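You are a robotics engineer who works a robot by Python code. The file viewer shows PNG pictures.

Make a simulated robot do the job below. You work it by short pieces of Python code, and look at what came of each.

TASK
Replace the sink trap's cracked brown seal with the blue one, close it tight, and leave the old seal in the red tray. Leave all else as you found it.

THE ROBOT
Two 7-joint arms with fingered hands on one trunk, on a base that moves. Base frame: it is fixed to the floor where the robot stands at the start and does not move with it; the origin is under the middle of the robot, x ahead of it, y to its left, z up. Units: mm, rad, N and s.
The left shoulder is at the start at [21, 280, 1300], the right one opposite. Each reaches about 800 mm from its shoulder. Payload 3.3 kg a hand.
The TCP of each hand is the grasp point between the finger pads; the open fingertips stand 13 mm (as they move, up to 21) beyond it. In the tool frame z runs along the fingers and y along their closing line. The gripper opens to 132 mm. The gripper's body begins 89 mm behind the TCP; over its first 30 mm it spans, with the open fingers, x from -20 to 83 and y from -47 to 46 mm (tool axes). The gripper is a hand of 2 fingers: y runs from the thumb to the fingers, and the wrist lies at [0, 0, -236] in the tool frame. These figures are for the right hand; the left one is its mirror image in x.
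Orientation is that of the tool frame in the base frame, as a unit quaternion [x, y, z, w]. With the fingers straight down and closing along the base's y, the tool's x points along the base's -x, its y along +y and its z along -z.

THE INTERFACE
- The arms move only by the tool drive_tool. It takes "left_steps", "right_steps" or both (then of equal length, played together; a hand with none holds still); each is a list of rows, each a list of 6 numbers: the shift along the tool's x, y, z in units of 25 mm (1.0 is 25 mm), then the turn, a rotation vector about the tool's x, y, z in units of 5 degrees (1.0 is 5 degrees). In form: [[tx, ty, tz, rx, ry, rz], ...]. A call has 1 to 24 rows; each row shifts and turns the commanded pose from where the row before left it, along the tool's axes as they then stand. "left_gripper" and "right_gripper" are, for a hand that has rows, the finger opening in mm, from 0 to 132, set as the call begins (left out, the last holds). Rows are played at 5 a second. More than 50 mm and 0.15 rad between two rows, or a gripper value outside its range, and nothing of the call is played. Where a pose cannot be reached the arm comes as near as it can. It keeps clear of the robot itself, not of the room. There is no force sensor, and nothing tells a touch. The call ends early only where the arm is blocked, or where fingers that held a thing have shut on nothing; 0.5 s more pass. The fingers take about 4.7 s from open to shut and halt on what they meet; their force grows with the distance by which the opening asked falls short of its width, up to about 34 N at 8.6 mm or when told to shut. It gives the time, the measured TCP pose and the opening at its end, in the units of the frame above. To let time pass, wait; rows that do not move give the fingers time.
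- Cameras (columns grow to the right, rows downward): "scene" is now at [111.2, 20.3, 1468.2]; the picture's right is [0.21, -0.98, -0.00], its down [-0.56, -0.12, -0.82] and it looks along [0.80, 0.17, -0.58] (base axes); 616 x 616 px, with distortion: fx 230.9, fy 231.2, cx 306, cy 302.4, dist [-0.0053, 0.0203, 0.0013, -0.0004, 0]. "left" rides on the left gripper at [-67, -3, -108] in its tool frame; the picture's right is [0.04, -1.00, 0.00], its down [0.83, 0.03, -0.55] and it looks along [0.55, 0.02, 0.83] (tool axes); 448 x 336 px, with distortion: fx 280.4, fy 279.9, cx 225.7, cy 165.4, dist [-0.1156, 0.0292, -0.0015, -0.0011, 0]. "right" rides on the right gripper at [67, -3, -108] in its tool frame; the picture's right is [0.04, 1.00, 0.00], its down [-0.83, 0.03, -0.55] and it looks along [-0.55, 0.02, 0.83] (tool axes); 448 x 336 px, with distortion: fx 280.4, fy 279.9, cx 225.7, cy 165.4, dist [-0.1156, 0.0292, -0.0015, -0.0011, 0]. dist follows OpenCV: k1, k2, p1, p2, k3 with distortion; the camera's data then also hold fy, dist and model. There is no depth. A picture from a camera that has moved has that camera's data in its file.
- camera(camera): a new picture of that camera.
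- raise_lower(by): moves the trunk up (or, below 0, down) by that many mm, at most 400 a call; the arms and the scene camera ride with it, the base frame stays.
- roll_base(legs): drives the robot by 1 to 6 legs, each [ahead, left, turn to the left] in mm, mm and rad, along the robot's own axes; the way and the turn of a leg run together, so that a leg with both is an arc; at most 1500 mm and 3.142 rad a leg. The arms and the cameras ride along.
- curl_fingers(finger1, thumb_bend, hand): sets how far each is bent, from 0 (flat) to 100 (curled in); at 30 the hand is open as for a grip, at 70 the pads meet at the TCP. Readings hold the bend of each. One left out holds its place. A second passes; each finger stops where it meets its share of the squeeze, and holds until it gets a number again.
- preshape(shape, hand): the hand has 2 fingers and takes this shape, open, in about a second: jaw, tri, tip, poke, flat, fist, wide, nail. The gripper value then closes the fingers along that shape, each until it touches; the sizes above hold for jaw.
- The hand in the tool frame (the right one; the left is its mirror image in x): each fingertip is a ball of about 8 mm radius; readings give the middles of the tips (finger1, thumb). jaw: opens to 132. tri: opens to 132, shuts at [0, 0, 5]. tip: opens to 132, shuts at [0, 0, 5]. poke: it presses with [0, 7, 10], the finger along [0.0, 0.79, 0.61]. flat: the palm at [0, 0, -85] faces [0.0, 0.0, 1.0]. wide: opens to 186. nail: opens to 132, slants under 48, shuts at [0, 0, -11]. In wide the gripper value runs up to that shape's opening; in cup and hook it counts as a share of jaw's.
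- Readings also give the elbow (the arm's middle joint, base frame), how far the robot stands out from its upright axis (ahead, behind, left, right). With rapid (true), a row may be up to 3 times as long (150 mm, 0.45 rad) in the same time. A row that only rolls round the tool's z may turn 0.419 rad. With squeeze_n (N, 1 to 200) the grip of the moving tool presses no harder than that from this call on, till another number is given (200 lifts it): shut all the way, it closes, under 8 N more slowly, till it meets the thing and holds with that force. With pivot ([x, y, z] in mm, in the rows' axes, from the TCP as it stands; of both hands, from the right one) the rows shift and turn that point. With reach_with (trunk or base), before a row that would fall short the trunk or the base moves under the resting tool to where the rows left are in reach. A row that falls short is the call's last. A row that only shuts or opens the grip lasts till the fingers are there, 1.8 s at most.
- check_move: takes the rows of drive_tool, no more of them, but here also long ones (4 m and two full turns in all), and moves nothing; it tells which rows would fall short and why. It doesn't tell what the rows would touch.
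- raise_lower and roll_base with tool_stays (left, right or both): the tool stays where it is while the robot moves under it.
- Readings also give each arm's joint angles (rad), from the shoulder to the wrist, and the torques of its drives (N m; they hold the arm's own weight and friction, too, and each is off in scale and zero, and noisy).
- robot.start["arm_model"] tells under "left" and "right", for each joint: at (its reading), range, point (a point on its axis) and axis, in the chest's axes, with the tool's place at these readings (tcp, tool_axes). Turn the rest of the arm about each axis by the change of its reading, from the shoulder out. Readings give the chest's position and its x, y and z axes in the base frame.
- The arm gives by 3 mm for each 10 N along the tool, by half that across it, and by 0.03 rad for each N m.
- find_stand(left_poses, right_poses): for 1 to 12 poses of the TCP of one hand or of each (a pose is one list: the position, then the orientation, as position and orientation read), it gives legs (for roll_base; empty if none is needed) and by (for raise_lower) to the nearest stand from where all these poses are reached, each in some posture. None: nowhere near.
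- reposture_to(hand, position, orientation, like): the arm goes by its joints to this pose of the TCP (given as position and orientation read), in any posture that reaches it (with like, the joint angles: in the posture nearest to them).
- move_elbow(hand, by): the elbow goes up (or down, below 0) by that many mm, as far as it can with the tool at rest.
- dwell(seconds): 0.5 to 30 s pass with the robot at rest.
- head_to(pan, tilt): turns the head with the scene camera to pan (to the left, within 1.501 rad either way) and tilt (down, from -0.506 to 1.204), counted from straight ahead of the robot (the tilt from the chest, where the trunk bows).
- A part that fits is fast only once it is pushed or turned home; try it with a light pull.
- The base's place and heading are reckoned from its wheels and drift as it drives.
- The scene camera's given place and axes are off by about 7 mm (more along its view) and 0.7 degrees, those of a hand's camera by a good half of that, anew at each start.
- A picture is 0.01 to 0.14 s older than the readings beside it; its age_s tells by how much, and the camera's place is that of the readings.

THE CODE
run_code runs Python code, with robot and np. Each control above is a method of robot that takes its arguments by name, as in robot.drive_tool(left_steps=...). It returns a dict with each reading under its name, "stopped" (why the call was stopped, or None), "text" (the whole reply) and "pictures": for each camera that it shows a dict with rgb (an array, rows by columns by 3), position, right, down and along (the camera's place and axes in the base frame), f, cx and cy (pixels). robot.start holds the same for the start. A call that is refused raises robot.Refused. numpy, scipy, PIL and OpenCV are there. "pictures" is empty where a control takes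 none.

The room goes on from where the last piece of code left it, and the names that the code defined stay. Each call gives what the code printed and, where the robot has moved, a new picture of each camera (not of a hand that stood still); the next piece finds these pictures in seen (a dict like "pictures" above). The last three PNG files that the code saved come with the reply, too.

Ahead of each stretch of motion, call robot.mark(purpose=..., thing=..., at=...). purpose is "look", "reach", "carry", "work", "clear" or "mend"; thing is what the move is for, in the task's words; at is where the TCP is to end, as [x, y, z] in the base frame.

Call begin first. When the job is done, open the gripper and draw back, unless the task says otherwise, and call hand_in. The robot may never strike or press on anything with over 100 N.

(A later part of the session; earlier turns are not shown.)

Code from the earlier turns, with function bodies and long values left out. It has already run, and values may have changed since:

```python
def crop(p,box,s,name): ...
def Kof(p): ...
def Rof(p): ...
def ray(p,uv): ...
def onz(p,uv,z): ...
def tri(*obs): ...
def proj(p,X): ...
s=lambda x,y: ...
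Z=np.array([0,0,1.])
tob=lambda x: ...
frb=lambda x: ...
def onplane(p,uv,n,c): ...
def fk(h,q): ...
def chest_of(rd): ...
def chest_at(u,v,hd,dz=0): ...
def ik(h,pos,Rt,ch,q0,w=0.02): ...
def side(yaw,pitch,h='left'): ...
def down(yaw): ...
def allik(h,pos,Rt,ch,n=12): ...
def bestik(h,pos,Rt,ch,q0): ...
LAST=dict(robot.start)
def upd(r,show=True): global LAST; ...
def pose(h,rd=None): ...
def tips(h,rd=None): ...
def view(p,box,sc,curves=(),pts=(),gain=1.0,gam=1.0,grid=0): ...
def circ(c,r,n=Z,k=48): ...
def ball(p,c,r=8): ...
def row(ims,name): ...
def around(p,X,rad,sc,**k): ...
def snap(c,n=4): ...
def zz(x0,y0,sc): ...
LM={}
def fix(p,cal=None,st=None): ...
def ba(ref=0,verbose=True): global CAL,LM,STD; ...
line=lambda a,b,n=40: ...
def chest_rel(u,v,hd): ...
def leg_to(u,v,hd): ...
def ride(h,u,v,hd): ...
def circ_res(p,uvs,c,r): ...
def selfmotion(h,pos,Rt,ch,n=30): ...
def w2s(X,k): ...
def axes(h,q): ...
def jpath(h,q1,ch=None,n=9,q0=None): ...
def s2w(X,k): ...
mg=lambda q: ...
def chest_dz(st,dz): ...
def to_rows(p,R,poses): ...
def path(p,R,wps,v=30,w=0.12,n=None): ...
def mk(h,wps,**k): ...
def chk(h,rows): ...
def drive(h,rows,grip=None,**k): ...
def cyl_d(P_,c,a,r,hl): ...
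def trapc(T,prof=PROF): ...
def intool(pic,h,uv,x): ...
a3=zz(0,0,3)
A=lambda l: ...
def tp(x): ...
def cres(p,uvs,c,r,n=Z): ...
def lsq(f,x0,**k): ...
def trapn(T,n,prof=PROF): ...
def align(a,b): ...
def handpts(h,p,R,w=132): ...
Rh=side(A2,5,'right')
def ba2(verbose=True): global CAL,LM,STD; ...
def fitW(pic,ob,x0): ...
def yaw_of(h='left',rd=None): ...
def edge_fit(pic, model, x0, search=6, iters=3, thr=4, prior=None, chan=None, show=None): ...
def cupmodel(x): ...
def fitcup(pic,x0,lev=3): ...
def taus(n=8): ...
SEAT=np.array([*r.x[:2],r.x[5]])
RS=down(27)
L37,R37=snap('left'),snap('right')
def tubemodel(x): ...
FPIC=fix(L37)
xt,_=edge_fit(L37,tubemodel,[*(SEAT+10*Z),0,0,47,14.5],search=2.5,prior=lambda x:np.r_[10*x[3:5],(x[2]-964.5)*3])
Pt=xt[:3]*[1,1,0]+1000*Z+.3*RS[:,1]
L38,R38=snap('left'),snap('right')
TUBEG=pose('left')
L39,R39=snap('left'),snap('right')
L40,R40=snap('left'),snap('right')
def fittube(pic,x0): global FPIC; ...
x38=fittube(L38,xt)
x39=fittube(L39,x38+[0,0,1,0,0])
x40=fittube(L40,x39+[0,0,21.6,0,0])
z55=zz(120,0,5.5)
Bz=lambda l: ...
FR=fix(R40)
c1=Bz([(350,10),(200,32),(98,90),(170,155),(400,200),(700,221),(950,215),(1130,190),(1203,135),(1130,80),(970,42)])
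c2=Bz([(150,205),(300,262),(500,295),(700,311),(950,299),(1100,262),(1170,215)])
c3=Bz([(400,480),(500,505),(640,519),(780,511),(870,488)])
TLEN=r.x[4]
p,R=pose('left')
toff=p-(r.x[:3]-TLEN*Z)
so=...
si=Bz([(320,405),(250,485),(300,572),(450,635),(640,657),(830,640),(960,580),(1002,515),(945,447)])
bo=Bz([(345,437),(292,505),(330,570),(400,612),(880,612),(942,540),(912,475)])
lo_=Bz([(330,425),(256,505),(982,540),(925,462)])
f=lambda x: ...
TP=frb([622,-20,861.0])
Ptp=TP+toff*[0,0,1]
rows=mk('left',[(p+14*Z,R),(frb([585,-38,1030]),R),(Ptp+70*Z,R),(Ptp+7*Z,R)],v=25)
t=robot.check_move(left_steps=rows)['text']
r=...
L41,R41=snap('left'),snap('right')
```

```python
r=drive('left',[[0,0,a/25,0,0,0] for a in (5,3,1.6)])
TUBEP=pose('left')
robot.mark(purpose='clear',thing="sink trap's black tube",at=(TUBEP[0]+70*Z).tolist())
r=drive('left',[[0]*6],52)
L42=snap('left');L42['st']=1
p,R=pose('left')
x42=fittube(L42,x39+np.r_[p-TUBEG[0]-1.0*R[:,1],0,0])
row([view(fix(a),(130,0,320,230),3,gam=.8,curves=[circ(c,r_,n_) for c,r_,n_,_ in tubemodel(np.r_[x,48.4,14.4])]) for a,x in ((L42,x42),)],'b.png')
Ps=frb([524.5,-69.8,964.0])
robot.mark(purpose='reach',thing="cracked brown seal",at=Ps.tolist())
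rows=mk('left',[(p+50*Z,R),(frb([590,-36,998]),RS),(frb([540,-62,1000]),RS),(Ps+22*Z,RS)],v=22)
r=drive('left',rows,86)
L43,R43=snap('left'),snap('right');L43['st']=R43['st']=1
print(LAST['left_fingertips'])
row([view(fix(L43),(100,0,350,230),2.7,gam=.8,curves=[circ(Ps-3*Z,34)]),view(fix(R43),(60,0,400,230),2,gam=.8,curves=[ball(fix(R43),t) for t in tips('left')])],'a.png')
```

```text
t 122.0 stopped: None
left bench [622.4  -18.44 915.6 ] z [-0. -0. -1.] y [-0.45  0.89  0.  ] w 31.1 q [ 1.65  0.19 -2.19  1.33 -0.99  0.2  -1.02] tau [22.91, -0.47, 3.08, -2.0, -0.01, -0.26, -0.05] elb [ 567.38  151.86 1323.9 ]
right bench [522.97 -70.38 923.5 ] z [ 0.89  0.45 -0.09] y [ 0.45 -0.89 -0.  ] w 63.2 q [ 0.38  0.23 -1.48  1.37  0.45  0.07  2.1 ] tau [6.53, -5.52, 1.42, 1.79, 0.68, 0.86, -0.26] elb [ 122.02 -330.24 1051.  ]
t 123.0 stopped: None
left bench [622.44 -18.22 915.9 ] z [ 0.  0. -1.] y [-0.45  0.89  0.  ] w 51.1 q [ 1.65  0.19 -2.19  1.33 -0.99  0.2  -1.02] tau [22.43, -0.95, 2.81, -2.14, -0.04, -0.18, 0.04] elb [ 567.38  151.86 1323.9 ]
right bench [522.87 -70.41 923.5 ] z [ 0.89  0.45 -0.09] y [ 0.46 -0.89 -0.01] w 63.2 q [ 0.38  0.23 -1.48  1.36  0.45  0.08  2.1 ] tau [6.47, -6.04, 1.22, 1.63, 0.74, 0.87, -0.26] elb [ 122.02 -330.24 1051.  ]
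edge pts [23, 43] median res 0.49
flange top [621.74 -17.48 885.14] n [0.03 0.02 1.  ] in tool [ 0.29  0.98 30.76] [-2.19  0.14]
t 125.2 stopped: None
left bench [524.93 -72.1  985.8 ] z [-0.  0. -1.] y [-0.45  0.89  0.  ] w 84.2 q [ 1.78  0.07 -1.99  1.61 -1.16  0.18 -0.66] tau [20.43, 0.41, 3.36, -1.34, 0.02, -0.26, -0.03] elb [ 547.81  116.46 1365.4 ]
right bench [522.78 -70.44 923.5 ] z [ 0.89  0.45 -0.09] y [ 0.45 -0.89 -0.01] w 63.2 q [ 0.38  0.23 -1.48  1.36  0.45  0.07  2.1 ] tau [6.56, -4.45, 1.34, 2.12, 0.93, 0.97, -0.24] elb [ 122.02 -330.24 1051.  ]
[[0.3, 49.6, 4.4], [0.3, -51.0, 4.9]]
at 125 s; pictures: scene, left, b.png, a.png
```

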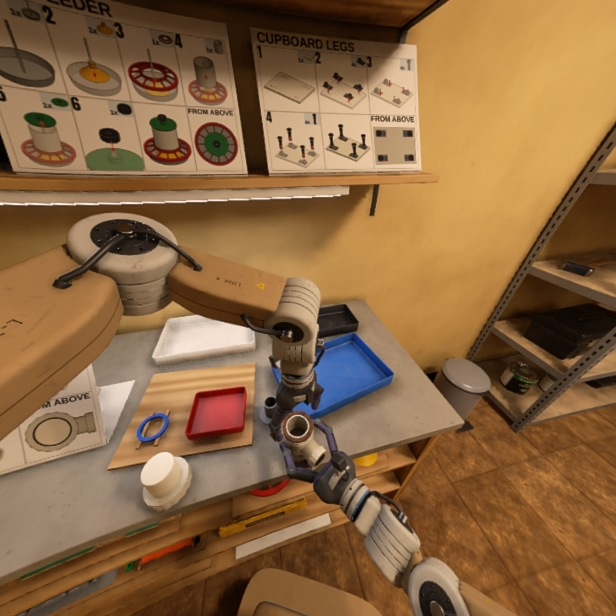

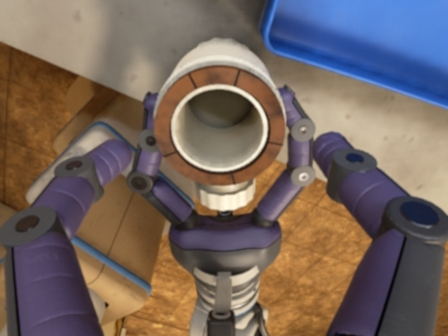

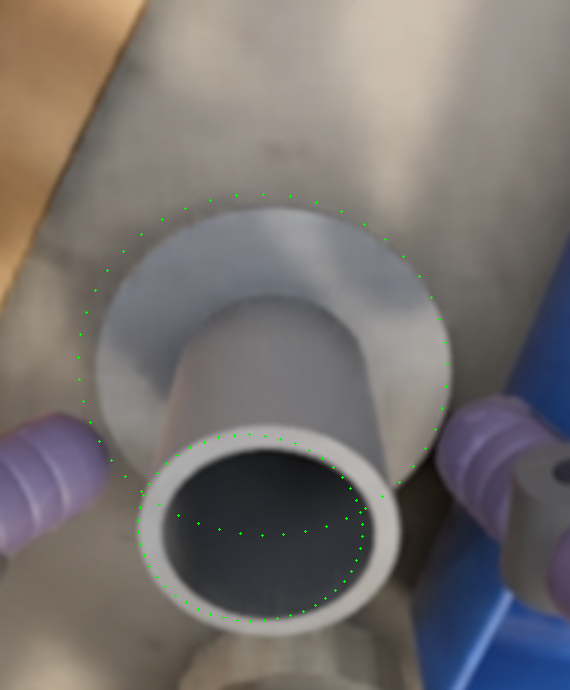

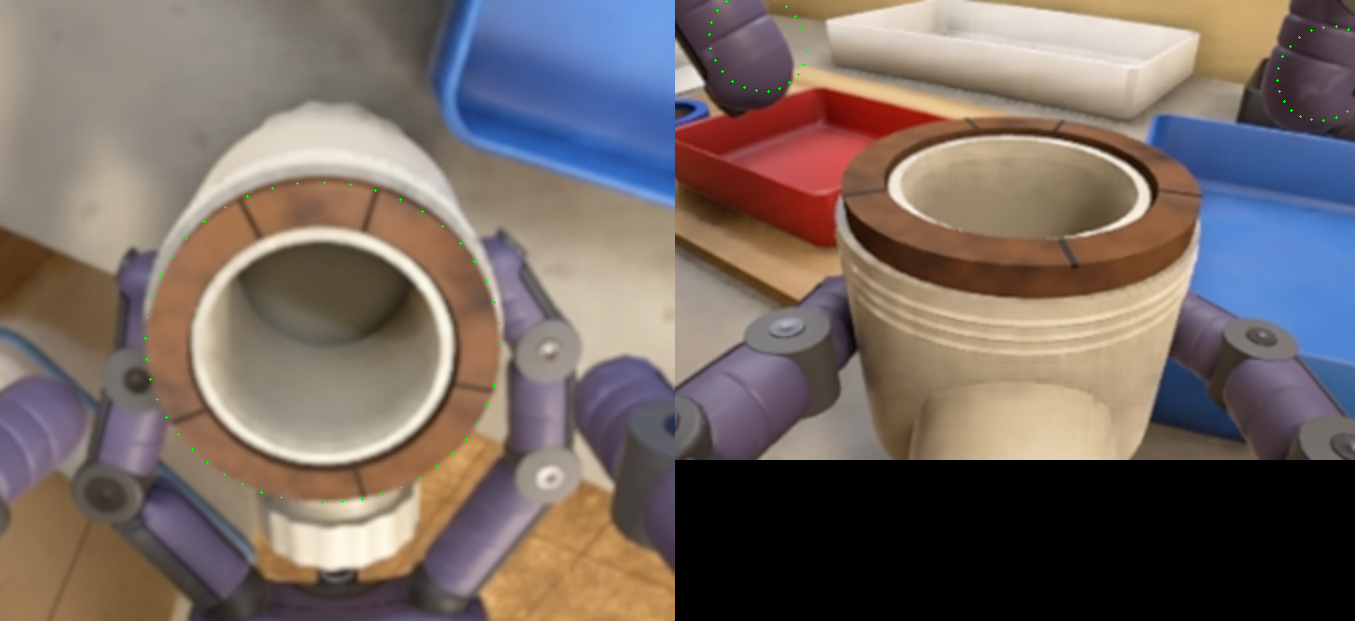

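```python
def fitring(pic,x0,rads,lev=10,chan=None,search=3,sel=None,h='left'):
    m=lambda x:[(tp(x)[0]+dz*tp(x)[1],r_,tp(x)[1],sel) for r_,dz in rads]
    x,_=edge_fit(pic,m,x0,search=search,prior=lambda x:lev*x[3:5],chan=chan);p,R=pose(h,pic['rd']);o,n=tp(x)
    print('ring',tob(o),'tilt deg u,v',np.degrees(tob(n)[:2]),'in tool',R.T@(o-p));return x
def redness(pic):
    a=pic['rgb'].astype(float)+8;return 300*np.clip((a[...,0]-a[...,1])/(a[...,0]+a[...,1]),.06,.2)
xs=fitring(L43,[*(Ps-2.5*Z),0,0],[(34,0)],chan=redness(L43))
Ps=xs[:3]*[1,1,0]+965.4*Z+.3*RS[:,1]
r=drive('left',mk('left',[(Ps,RS)],v=8))
L44,R44=snap('left'),snap('right');L44['st']=R44['st']=1
xs=fitring(L44,xs,[(34,0)],chan=redness(L44))
view(fix(L44),(60,40,390,260),4,gam=.8,curves=[circ(xs[:3],34)]).save('a.png');view(fix(R44),(60,0,420,200),3.7,gam=.8).save('b.png')
```

```text
edge pts [74] median res 0.28
ring [524.95 -69.46 960.92] tilt deg u,v [0.01 0.  ] in tool [-1.21  2.3  24.89]
t 126.5 stopped: None
left bench [523.29 -68.62 966.7 ] z [-0.  0. -1.] y [-0.45  0.89  0.  ] w 84.2 q [ 1.73  0.06 -2.02  1.59 -1.13  0.14 -0.67] tau [20.06, 0.3, 3.28, -1.6, 0.02, -0.24, -0.03] elb [ 547.27  117.24 1351.5 ]
right bench [522.78 -70.44 923.5 ] z [ 0.89  0.45 -0.09] y [ 0.45 -0.89 -0.01] w 63.2 q [ 0.38  0.23 -1.48  1.36  0.45  0.08  2.1 ] tau [6.46, -5.65, 1.7, 1.78, 1.06, 0.79, -0.2] elb [ 122.02 -330.24 1051.  ]
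edge pts [64] median res 0.33
ring [525.33 -70.35 962.62] tilt deg u,v [0. 0.] in tool [-1.04 -2.48  4.07]
at 126 s; pictures: scene, left, a.png, b.png
```

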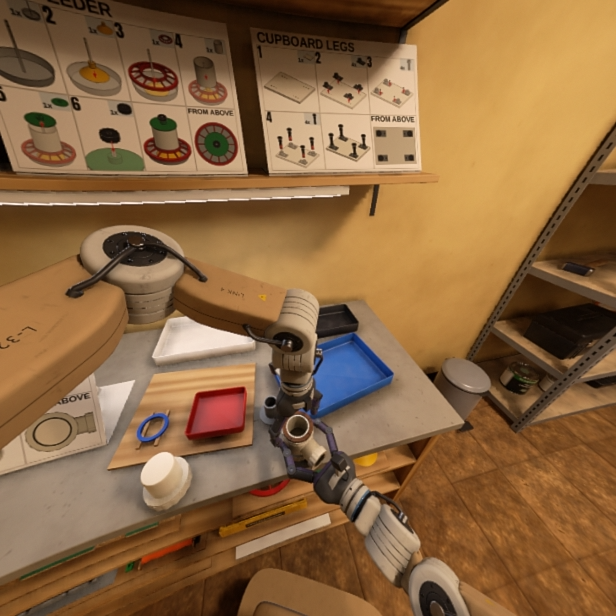

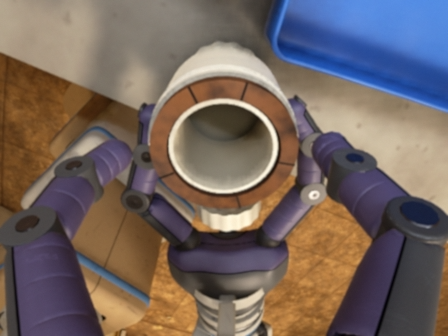

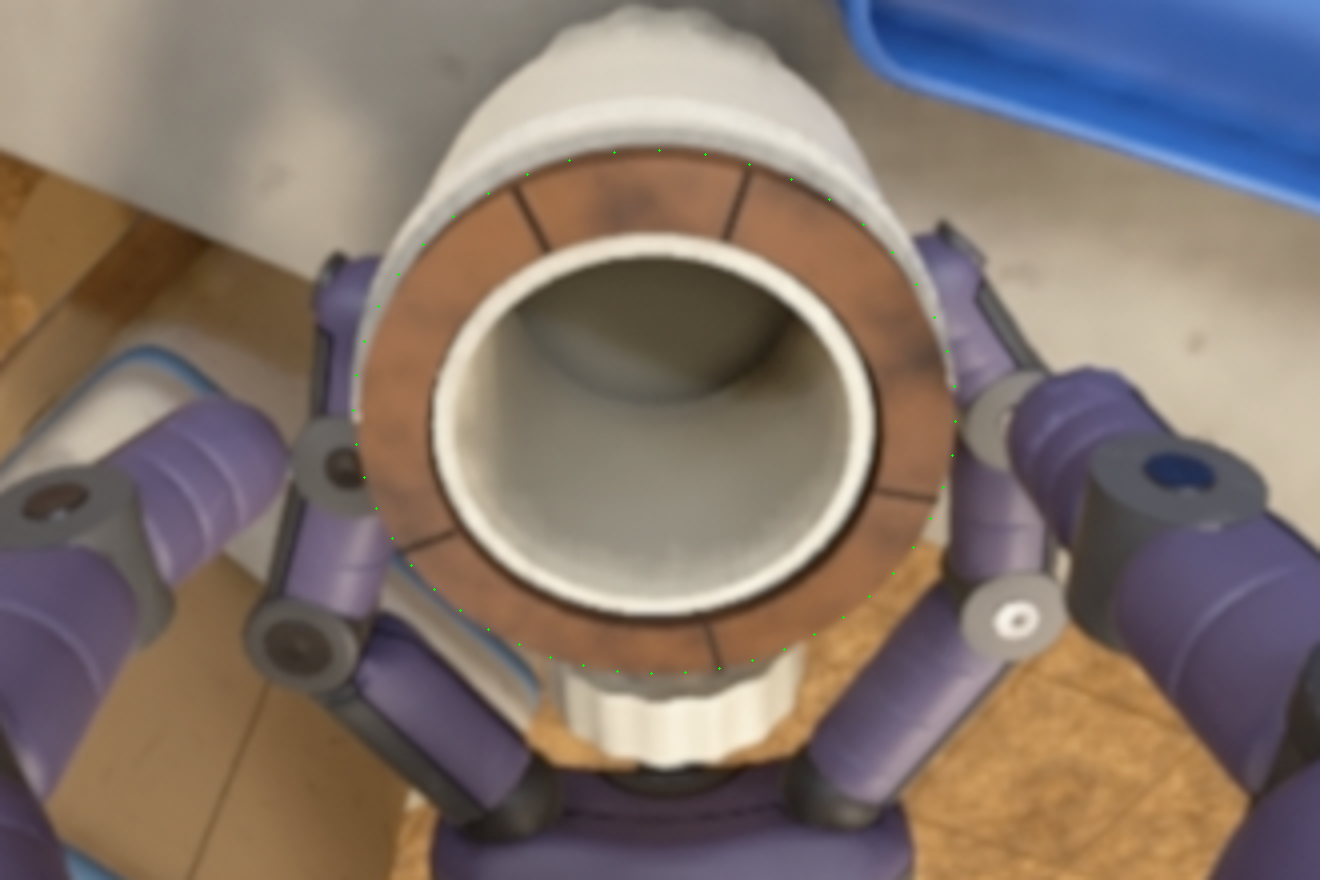

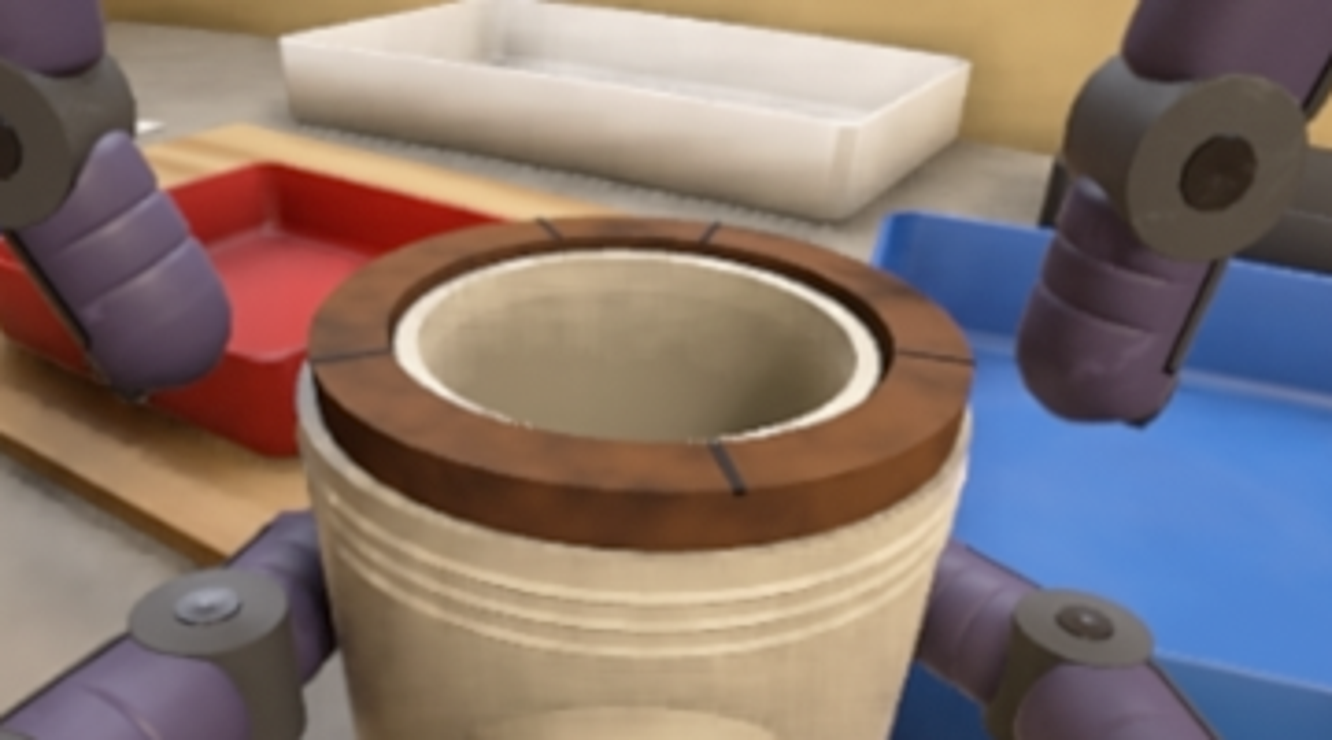

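```python
r=drive('left',[[-.7/25,-1.6/25,2.0/25,0,0,0]])
r=drive('left',[[0]*6]*2,0,squeeze_n=8)
L45,R45=snap('left'),snap('right');L45['st']=R45['st']=1
SEALG=pose('left');print(LAST['left_fingertips'])
TRAY=np.mean([LM[k] for k in('tray_bl','tray_br','tray_fl','tray_fr')],0);print(tob(TRAY))
robot.mark(purpose='carry',thing="cracked brown seal",at=(TRAY*[1,1,0]+883*Z).tolist())
r=drive('left',[[0,0,-a/25,0,0,0] for a in (2,4,6,8)])
L46,R46=snap('left'),snap('right');L46['st']=R46['st']=1
row([view(a,(80,0,390,200),2.2,gam=.8) for a in (R45,R46)],'a.png')
row([view(a,(80,20,390,240),2.2,gam=.8) for a in (L45,L46)],'b.png')
```

```text
t 127.0 stopped: None
left bench [524.45 -70.47 962.5 ] z [-0.  0. -1.] y [-0.45  0.89  0.  ] w 84.2 q [ 1.72  0.06 -2.02  1.58 -1.13  0.14 -0.68] tau [20.63, -0.82, 3.67, -1.38, -0.03, -0.22, 0.02] elb [ 546.88  116.81 1350.4 ]
right bench [522.81 -70.54 923.5 ] z [ 0.89  0.45 -0.09] y [ 0.45 -0.89 -0.01] w 63.2 q [ 0.38  0.23 -1.48  1.36  0.45  0.08  2.1 ] tau [6.66, -4.88, 1.59, 1.84, 0.98, 0.78, -0.18] elb [ 122.02 -330.24 1051.  ]
t 128.7 stopped: None
left bench [525.39 -70.1  962.7 ] z [ 0.  0. -1.] y [-0.45  0.89  0.  ] w 65.6 q [ 1.73  0.06 -2.02  1.58 -1.13  0.14 -0.68] tau [21.16, -0.43, 3.64, -1.99, 0.27, -0.56, 0.03] elb [ 546.88  116.81 1350.4 ]
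right bench [522.92 -70.92 923.5 ] z [ 0.89  0.45 -0.09] y [ 0.45 -0.89 -0.01] w 63.2 q [ 0.38  0.23 -1.48  1.36  0.45  0.08  2.1 ] tau [6.34, -6.63, 1.55, 2.1, 0.44, 1.02, -0.22] elb [ 122.02 -330.24 1051.  ]
[[-0.1, 39.6, 4.7], [0.0, -42.1, 4.4]]
[658.65 116.56 896.18]
t 129.8 stopped: None
left bench [525.49 -69.75 981.9 ] z [ 0.  0. -1.] y [-0.45  0.89  0.  ] w 62.9 q [ 1.77  0.07 -1.99  1.61 -1.16  0.17 -0.67] tau [19.73, -0.33, 3.31, -2.05, -0.06, -0.09, -0.01] elb [ 548.36  119.95 1363.8 ]
right bench [522.71 -70.56 923.5 ] z [ 0.89  0.45 -0.09] y [ 0.45 -0.89 -0.  ] w 63.2 q [ 0.38  0.23 -1.48  1.36  0.45  0.08  2.1 ] tau [6.66, -6.78, 1.11, 1.48, 0.75, 0.99, -0.19] elb [ 122.02 -330.24 1051.  ]
at 130 s; pictures: scene, left, a.png, b.png
```

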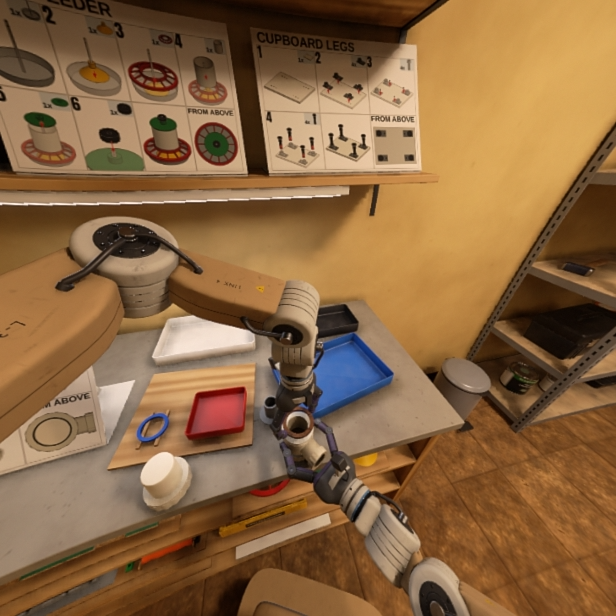

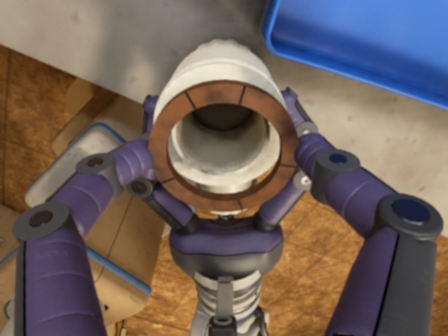

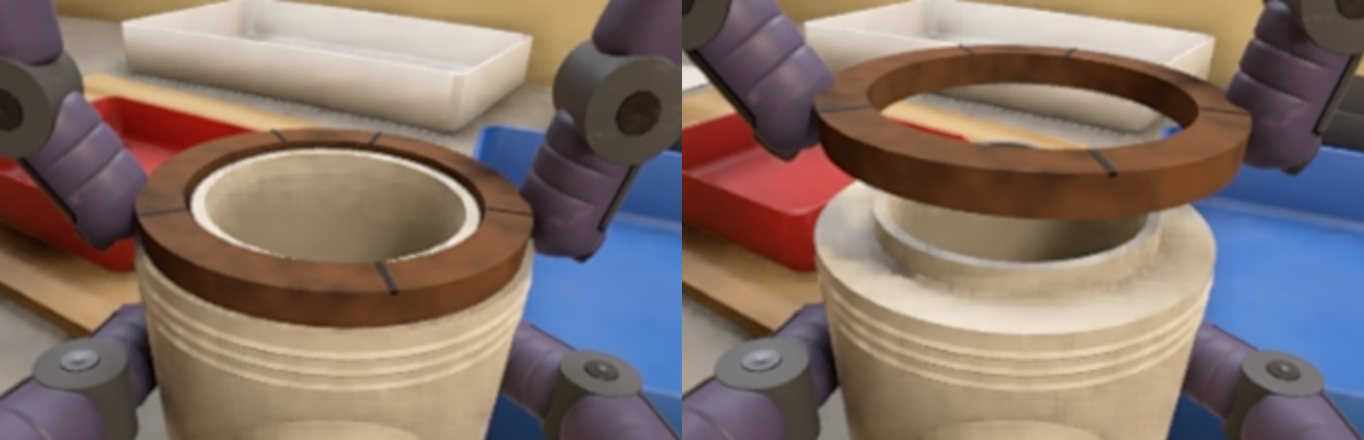

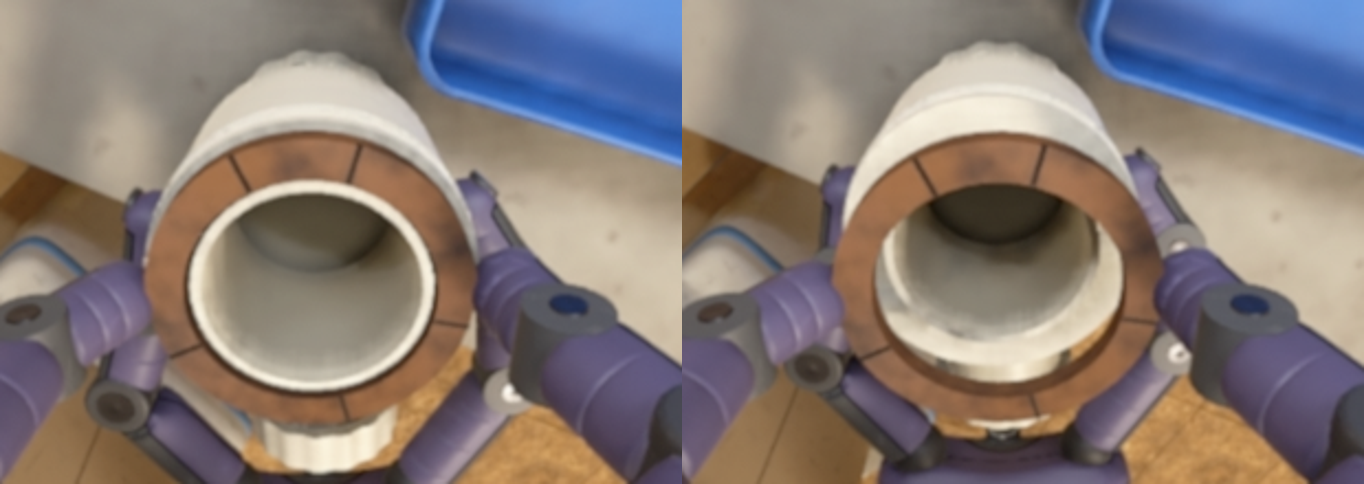

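```python
p,R=pose('left');Pr=TRAY*[1,1,0]+883.5*Z
rows=mk('left',[(frb([535,-50,995]),R),(frb([610,60,985]),R),(Pr+55*Z,R),(Pr+12*Z,R)],v=26)
t=robot.check_move(left_steps=rows)['text'];print(len(rows),t)
if 'every row' in t: r=drive('left',rows)
L47,R47=snap('left'),snap('right',8);L47['st']=R47['st']=1
view(fix(L47),(0,0,448,336),3,pts=[LM[k] for k in('tray_bl','tray_br','tray_fl','tray_fr')]).save('a.png')
view(R47,(40,0,360,200),4.2,gam=.9).save('b.png')
```

```text
12 every row is in reach
left fingertips at the last pose, as now bent (base frame): [[657.0, -35.0, 892.0], [672.0, -113.0, 892.0]]
t 133.2 stopped: None
left bench [659.85 117.7  897.3 ] z [-0. -0. -1.] y [-0.45  0.89  0.  ] w 62.9 q [ 1.63  0.6  -2.21  1.51 -0.97  0.08 -1.29] tau [21.06, -1.55, 3.18, -1.26, -0.09, -0.1, -0.02] elb [ 584.01  272.24 1315.  ]
right bench [523.09 -70.45 923.1 ] z [ 0.89  0.45 -0.09] y [ 0.45 -0.89 -0.01] w 63.2 q [ 0.38  0.23 -1.48  1.36  0.45  0.08  2.1 ] tau [6.88, -5.51, 1.91, 1.78, 0.68, 0.81, -0.2] elb [ 122.02 -330.24 1051.  ]
at 133 s; pictures: scene, left, a.png, b.png
```

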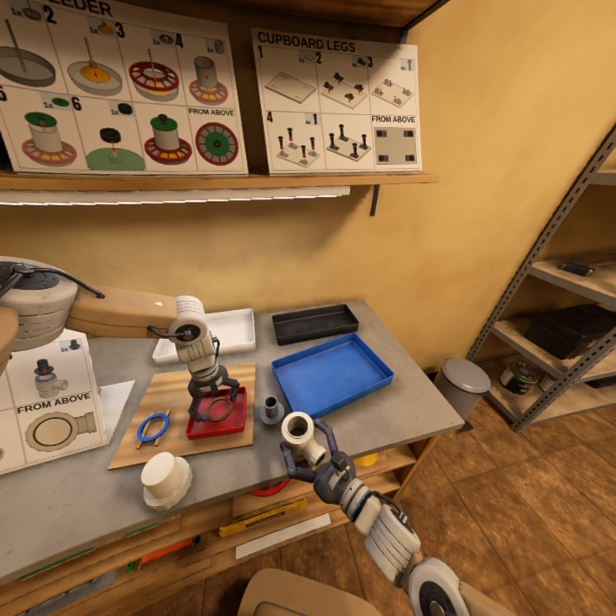

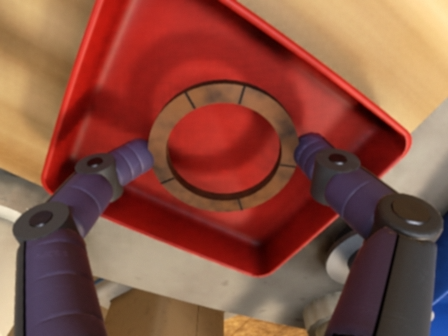

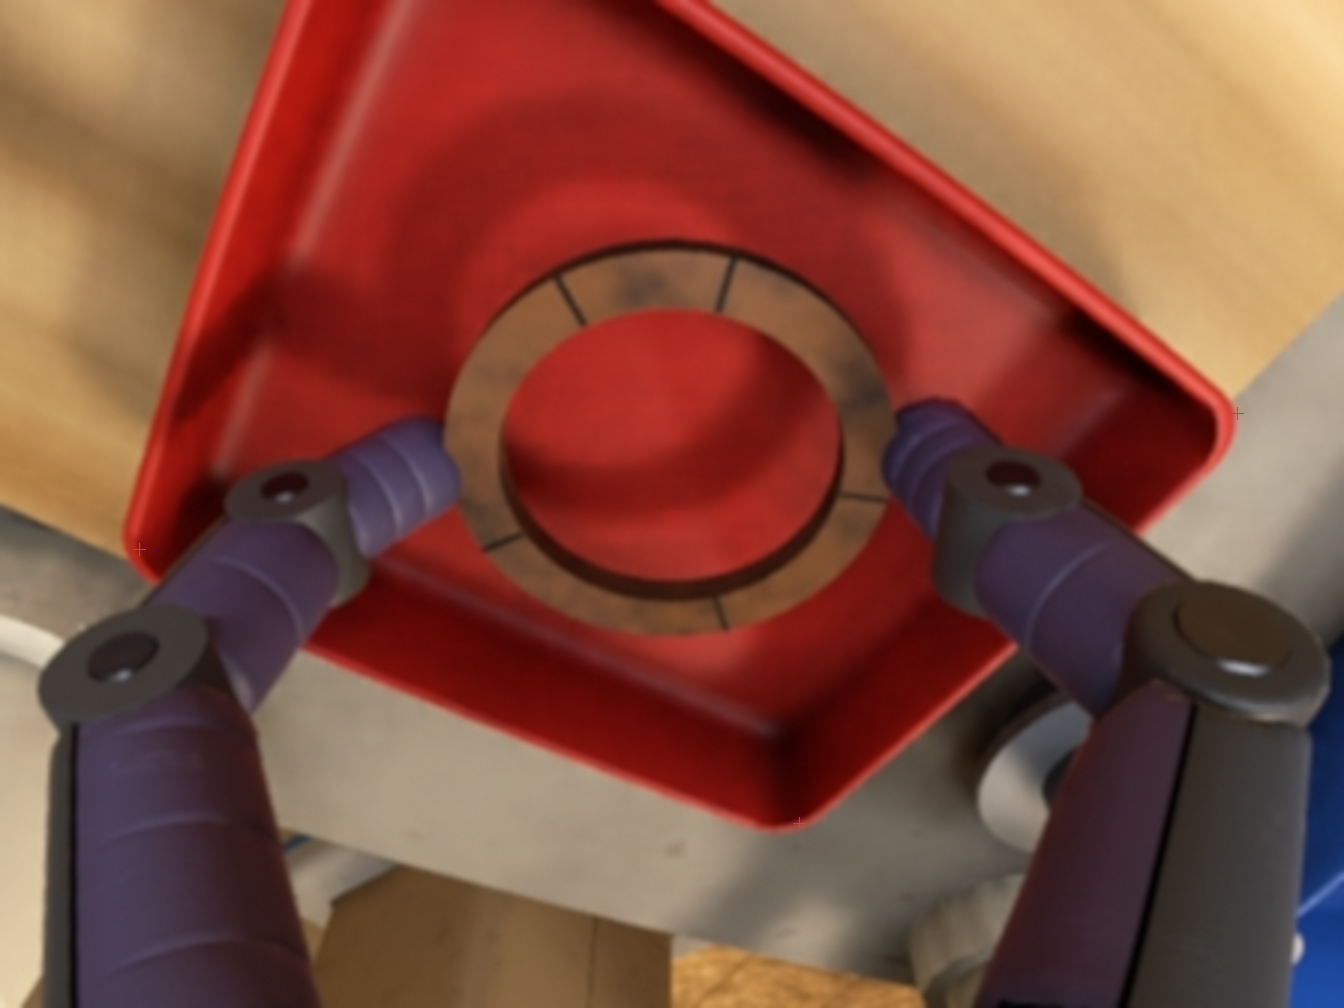

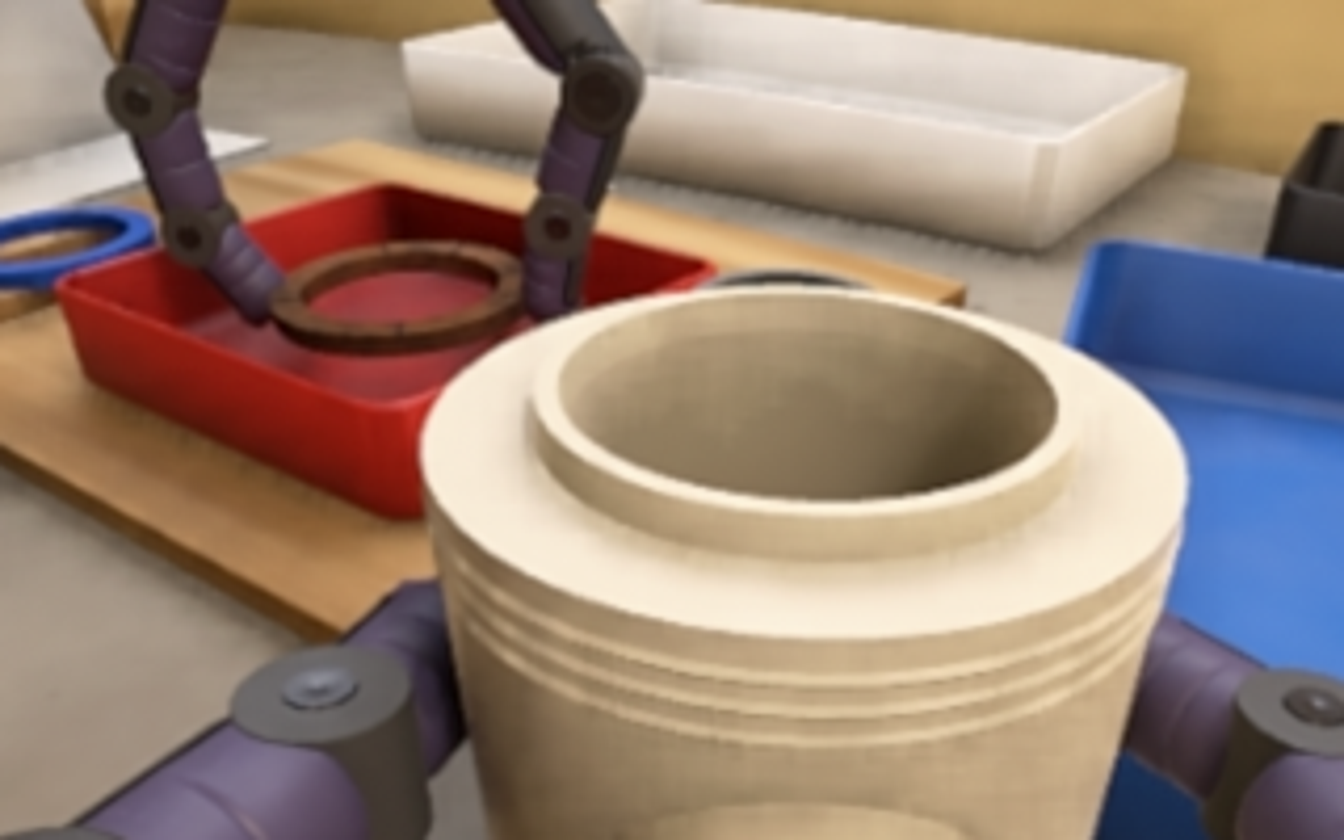

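```python
r=drive('left',[[0,0,a/25,0,0,0] for a in (7,4,2.2)])
robot.mark(purpose='clear',thing="cracked brown seal",at=(Pr+45*Z).tolist())
r=drive('left',[[0]*6],80)
L48=snap('left');L48['st']=1
p,R=pose('left');RB=down(-7);Pb=LM['ring']*[1,1,0]+881*Z
robot.mark(purpose='reach',thing="blue seal",at=Pb.tolist())
rows=mk('left',[(p+35*Z,R),(frb([661,175,935]),down(12)),(frb([664,255,930]),down(-4)),(Pb+25*Z,RB)],v=26)
t=robot.check_move(left_steps=rows)['text'];print(len(rows),t)
if 'every row' in t: r=drive('left',rows,86)
L49,R49=snap('left'),snap('right',8);L49['st']=R49['st']=1
def blueness(pic):
    a=pic['rgb'].astype(float)+8;return 100*np.clip((a[...,2]-a[...,0])/(a[...,0]+a[...,2]),-.2,.5)
view(fix(L49),(0,0,448,336),3,curves=[circ(LM['ring']+2*Z,34)]).save('a.png')
row([view(L48,(0,0,448,336),1.5),view(R49,(0,0,150,130),4.5)],'b.png')
```

```text
t 134.1 stopped: None
left bench [660.06 115.58 887.  ] z [-0.    0.01 -1.  ] y [-0.45  0.89  0.01] w 62.9 q [ 1.6   0.58 -2.21  1.48 -0.95  0.07 -1.29] tau [15.84, -1.55, 2.31, -0.42, 0.4, 0.2, 0.05] elb [ 585.05  262.96 1307.8 ]
right bench [523.   -70.48 923.  ] z [ 0.89  0.45 -0.09] y [ 0.45 -0.89 -0.  ] w 63.2 q [ 0.38  0.23 -1.48  1.36  0.45  0.08  2.1 ] tau [6.52, -6.1, 1.76, 1.6, 0.71, 0.8, -0.2] elb [ 122.02 -330.24 1051.  ]
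t 135.6 stopped: None
left bench [658.68 115.28 885.8 ] z [-0.  0. -1.] y [-0.45  0.89  0.  ] w 84.2 q [ 1.6   0.58 -2.21  1.48 -0.95  0.07 -1.29] tau [17.71, -0.39, 2.24, -0.57, -0.11, -0.25, 0.04] elb [ 586.29  263.01 1309.6 ]
right bench [523.03 -70.58 923.1 ] z [ 0.89  0.45 -0.09] y [ 0.45 -0.89 -0.01] w 63.2 q [ 0.38  0.23 -1.48  1.36  0.45  0.08  2.1 ] tau [6.65, -5.06, 1.65, 1.43, 0.96, 0.83, -0.22] elb [ 122.02 -330.24 1051.  ]
9 every row is in reach
left fingertips at the last pose, as now bent (base frame): [[735.0, 133.0, 898.0], [696.0, 40.0, 898.0]]
t 137.8 stopped: None
left bench [660.63 283.15 903.4 ] z [-0. -0. -1.] y [ 0.12  0.99 -0.  ] w 82.4 q [ 1.67  1.1  -2.2   1.64 -1.02  0.01 -2.27] tau [15.87, -1.56, 3.25, -0.76, 0.01, -0.19, 0.07] elb [ 538.92  409.61 1317.9 ]
right bench [523.13 -70.23 923.1 ] z [ 0.89  0.45 -0.09] y [ 0.45 -0.89 -0.  ] w 63.2 q [ 0.38  0.23 -1.48  1.36  0.45  0.08  2.1 ] tau [6.15, -5.02, 2.02, 2.15, 0.9, 0.95, -0.23] elb [ 122.02 -330.24 1051.  ]
at 138 s; pictures: scene, left, a.png, b.png
```

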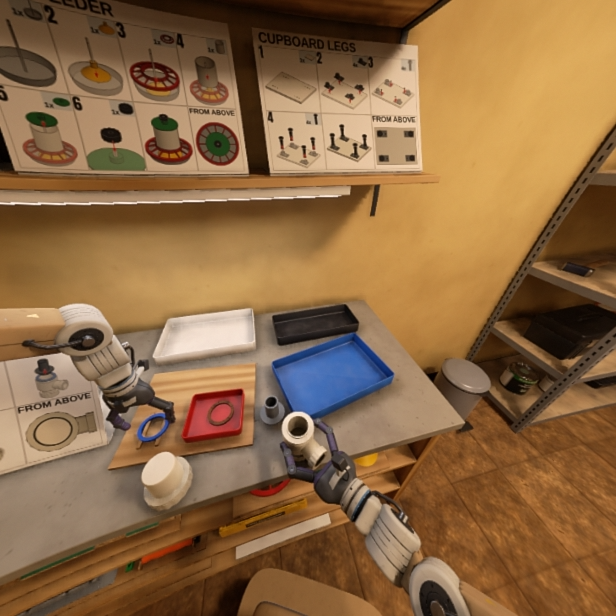

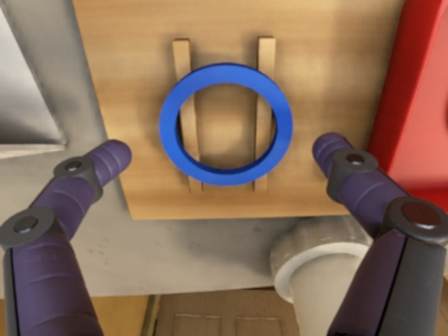

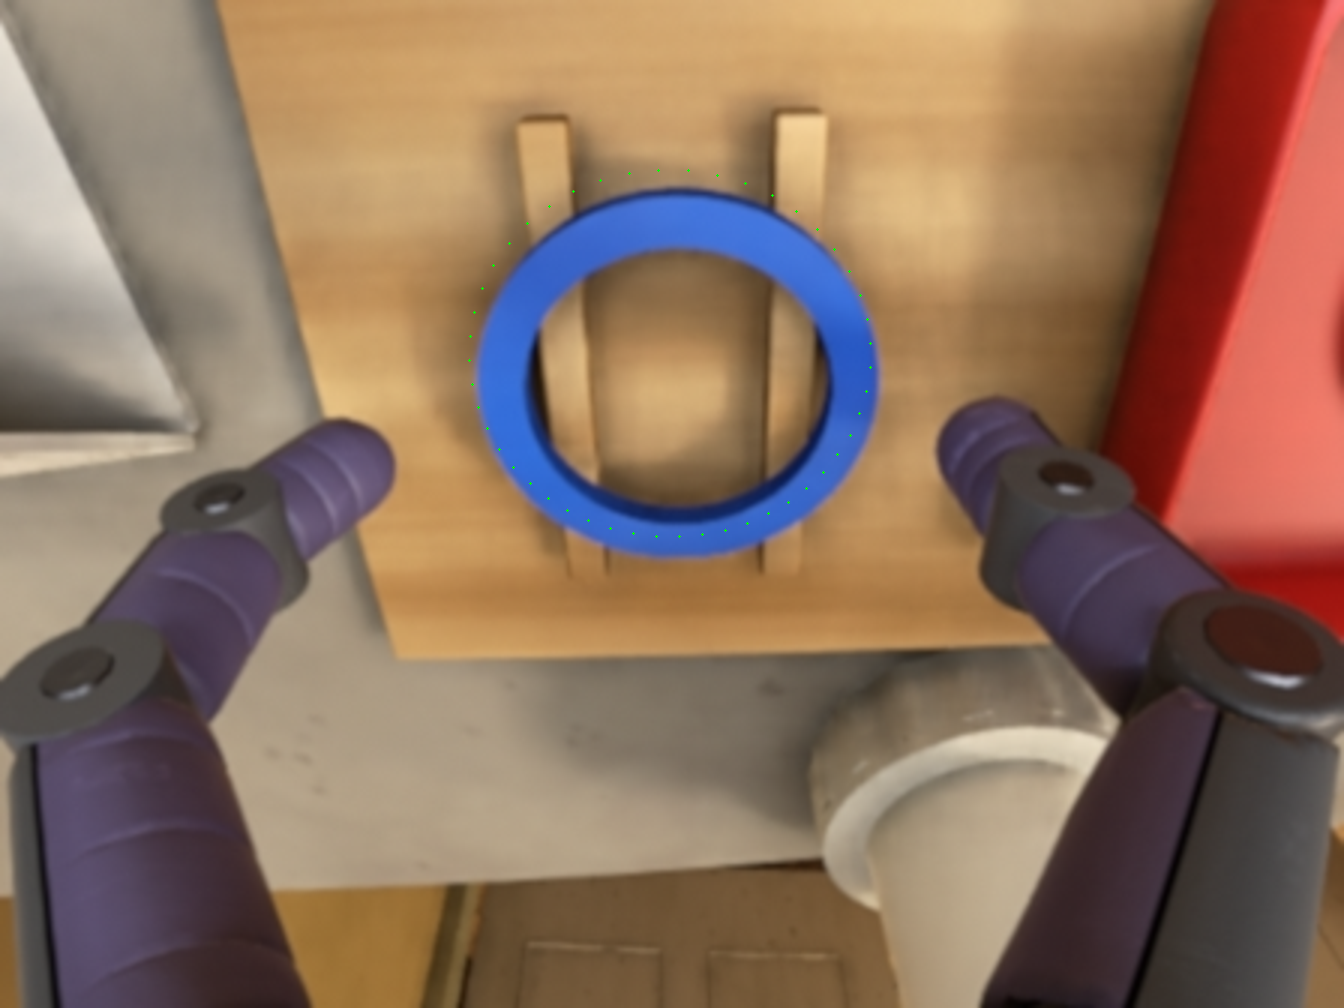

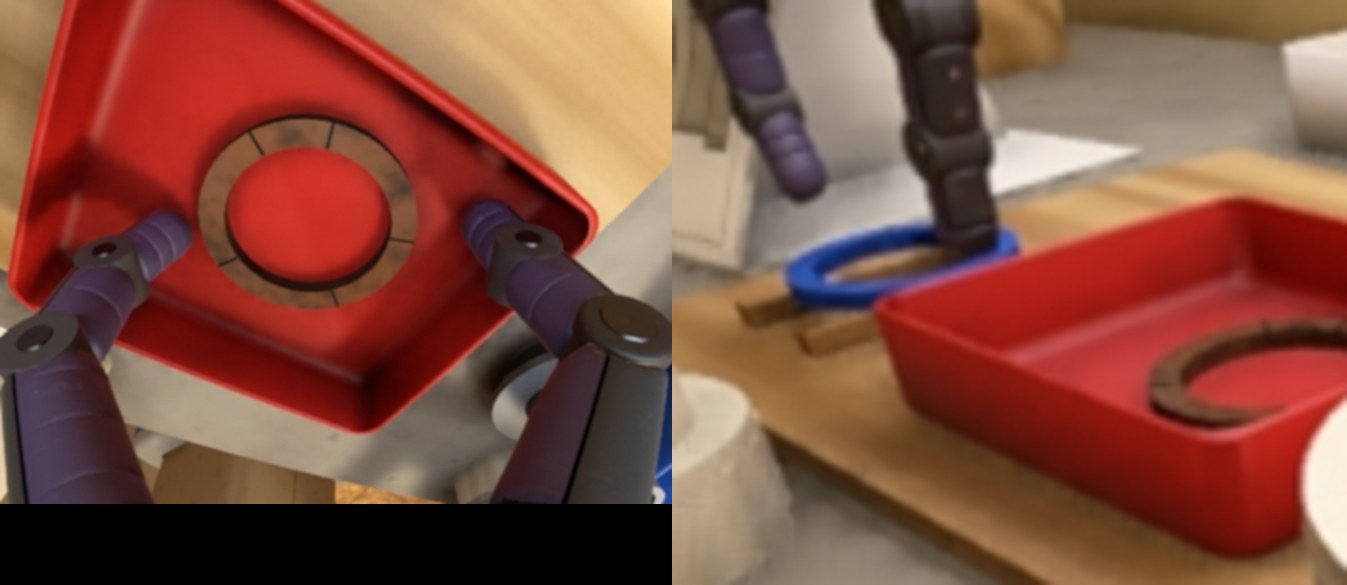

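```python
def fitblue(pic,x0,lev=10,search=4):
    fp=fix(pic)
    def m(x):
        o,n=tp(x);cam=fp['position']
        near=lambda uv,X:((cam-X)*(X-o)).sum(1)>0
        return [(o,34,n,lambda uv,X:~near(uv,X)),(o-6*n,34,n,lambda uv,X:near(uv,X+6*n)),(o,26,n,near),(o-6*n,26,n,lambda uv,X:~near(uv,X+6*n))]
    x,_=edge_fit(pic,m,x0,search=search,prior=lambda x:lev*x[3:5],chan=pic['rgb'][...,0].astype(float));p,R=pose('left',pic['rd']);o,n=tp(x)
    print('blue top',tob(o),'tilt deg u,v',np.degrees(tob(n)[:2]),'in tool',R.T@(o-p));return x
xb=fitblue(L49,[*frb([660.5,278.5,879.3]),0,0])
print('board corner',tob(onz(fix(L49),a3(396,659),866.5)))
Pb=xb[:3]*[1,1,0]+883.2*Z+.3*RB[:,1]
r=drive('left',mk('left',[(Pb+6*Z,RB),(Pb,RB)],v=7))
L50,R50=snap('left'),snap('right',8);L50['st']=R50['st']=1
xb=fitblue(L50,xb);print(LAST['left_fingertips'])
view(fix(L50),(60,40,390,260),4,curves=[circ(xb[:3],34)]).save('a.png');view(R50,(0,20,110,100),10).save('b.png')
```

```text
edge pts [61, 29, 28, 43] median res 0.27
blue top [660.56 279.07 881.27] tilt deg u,v [ 0.01 -0.  ] in tool [-0.5  -3.99 22.14]
board corner [595.51 357.45 866.5 ]
t 138.9 stopped: None
left bench [660.53 277.39 883.4 ] z [ 0.   -0.01 -1.  ] y [ 0.12  0.99 -0.01] w 82.4 q [ 1.6   1.07 -2.2   1.61 -0.95 -0.01 -2.26] tau [16.08, -0.84, 3.16, -0.57, -0.02, -0.25, 0.06] elb [ 546.62  400.71 1305.2 ]
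right bench [523.13 -70.23 923.1 ] z [ 0.89  0.46 -0.09] y [ 0.46 -0.89 -0.  ] w 63.2 q [ 0.38  0.23 -1.48  1.36  0.45  0.08  2.1 ] tau [7.14, -5.08, 1.94, 1.45, 0.86, 0.78, -0.28] elb [ 122.02 -330.24 1051.  ]
edge pts [60, 30, 29, 42] median res 0.43
blue top [662.53 277.04 881.21] tilt deg u,v [ 0.01 -0.  ] in tool [-2.02 -0.1   2.19]
[[-0.2, 50.1, 4.6], [-0.5, -51.3, 4.0]]
at 139 s; pictures: scene, left, a.png, b.png
```

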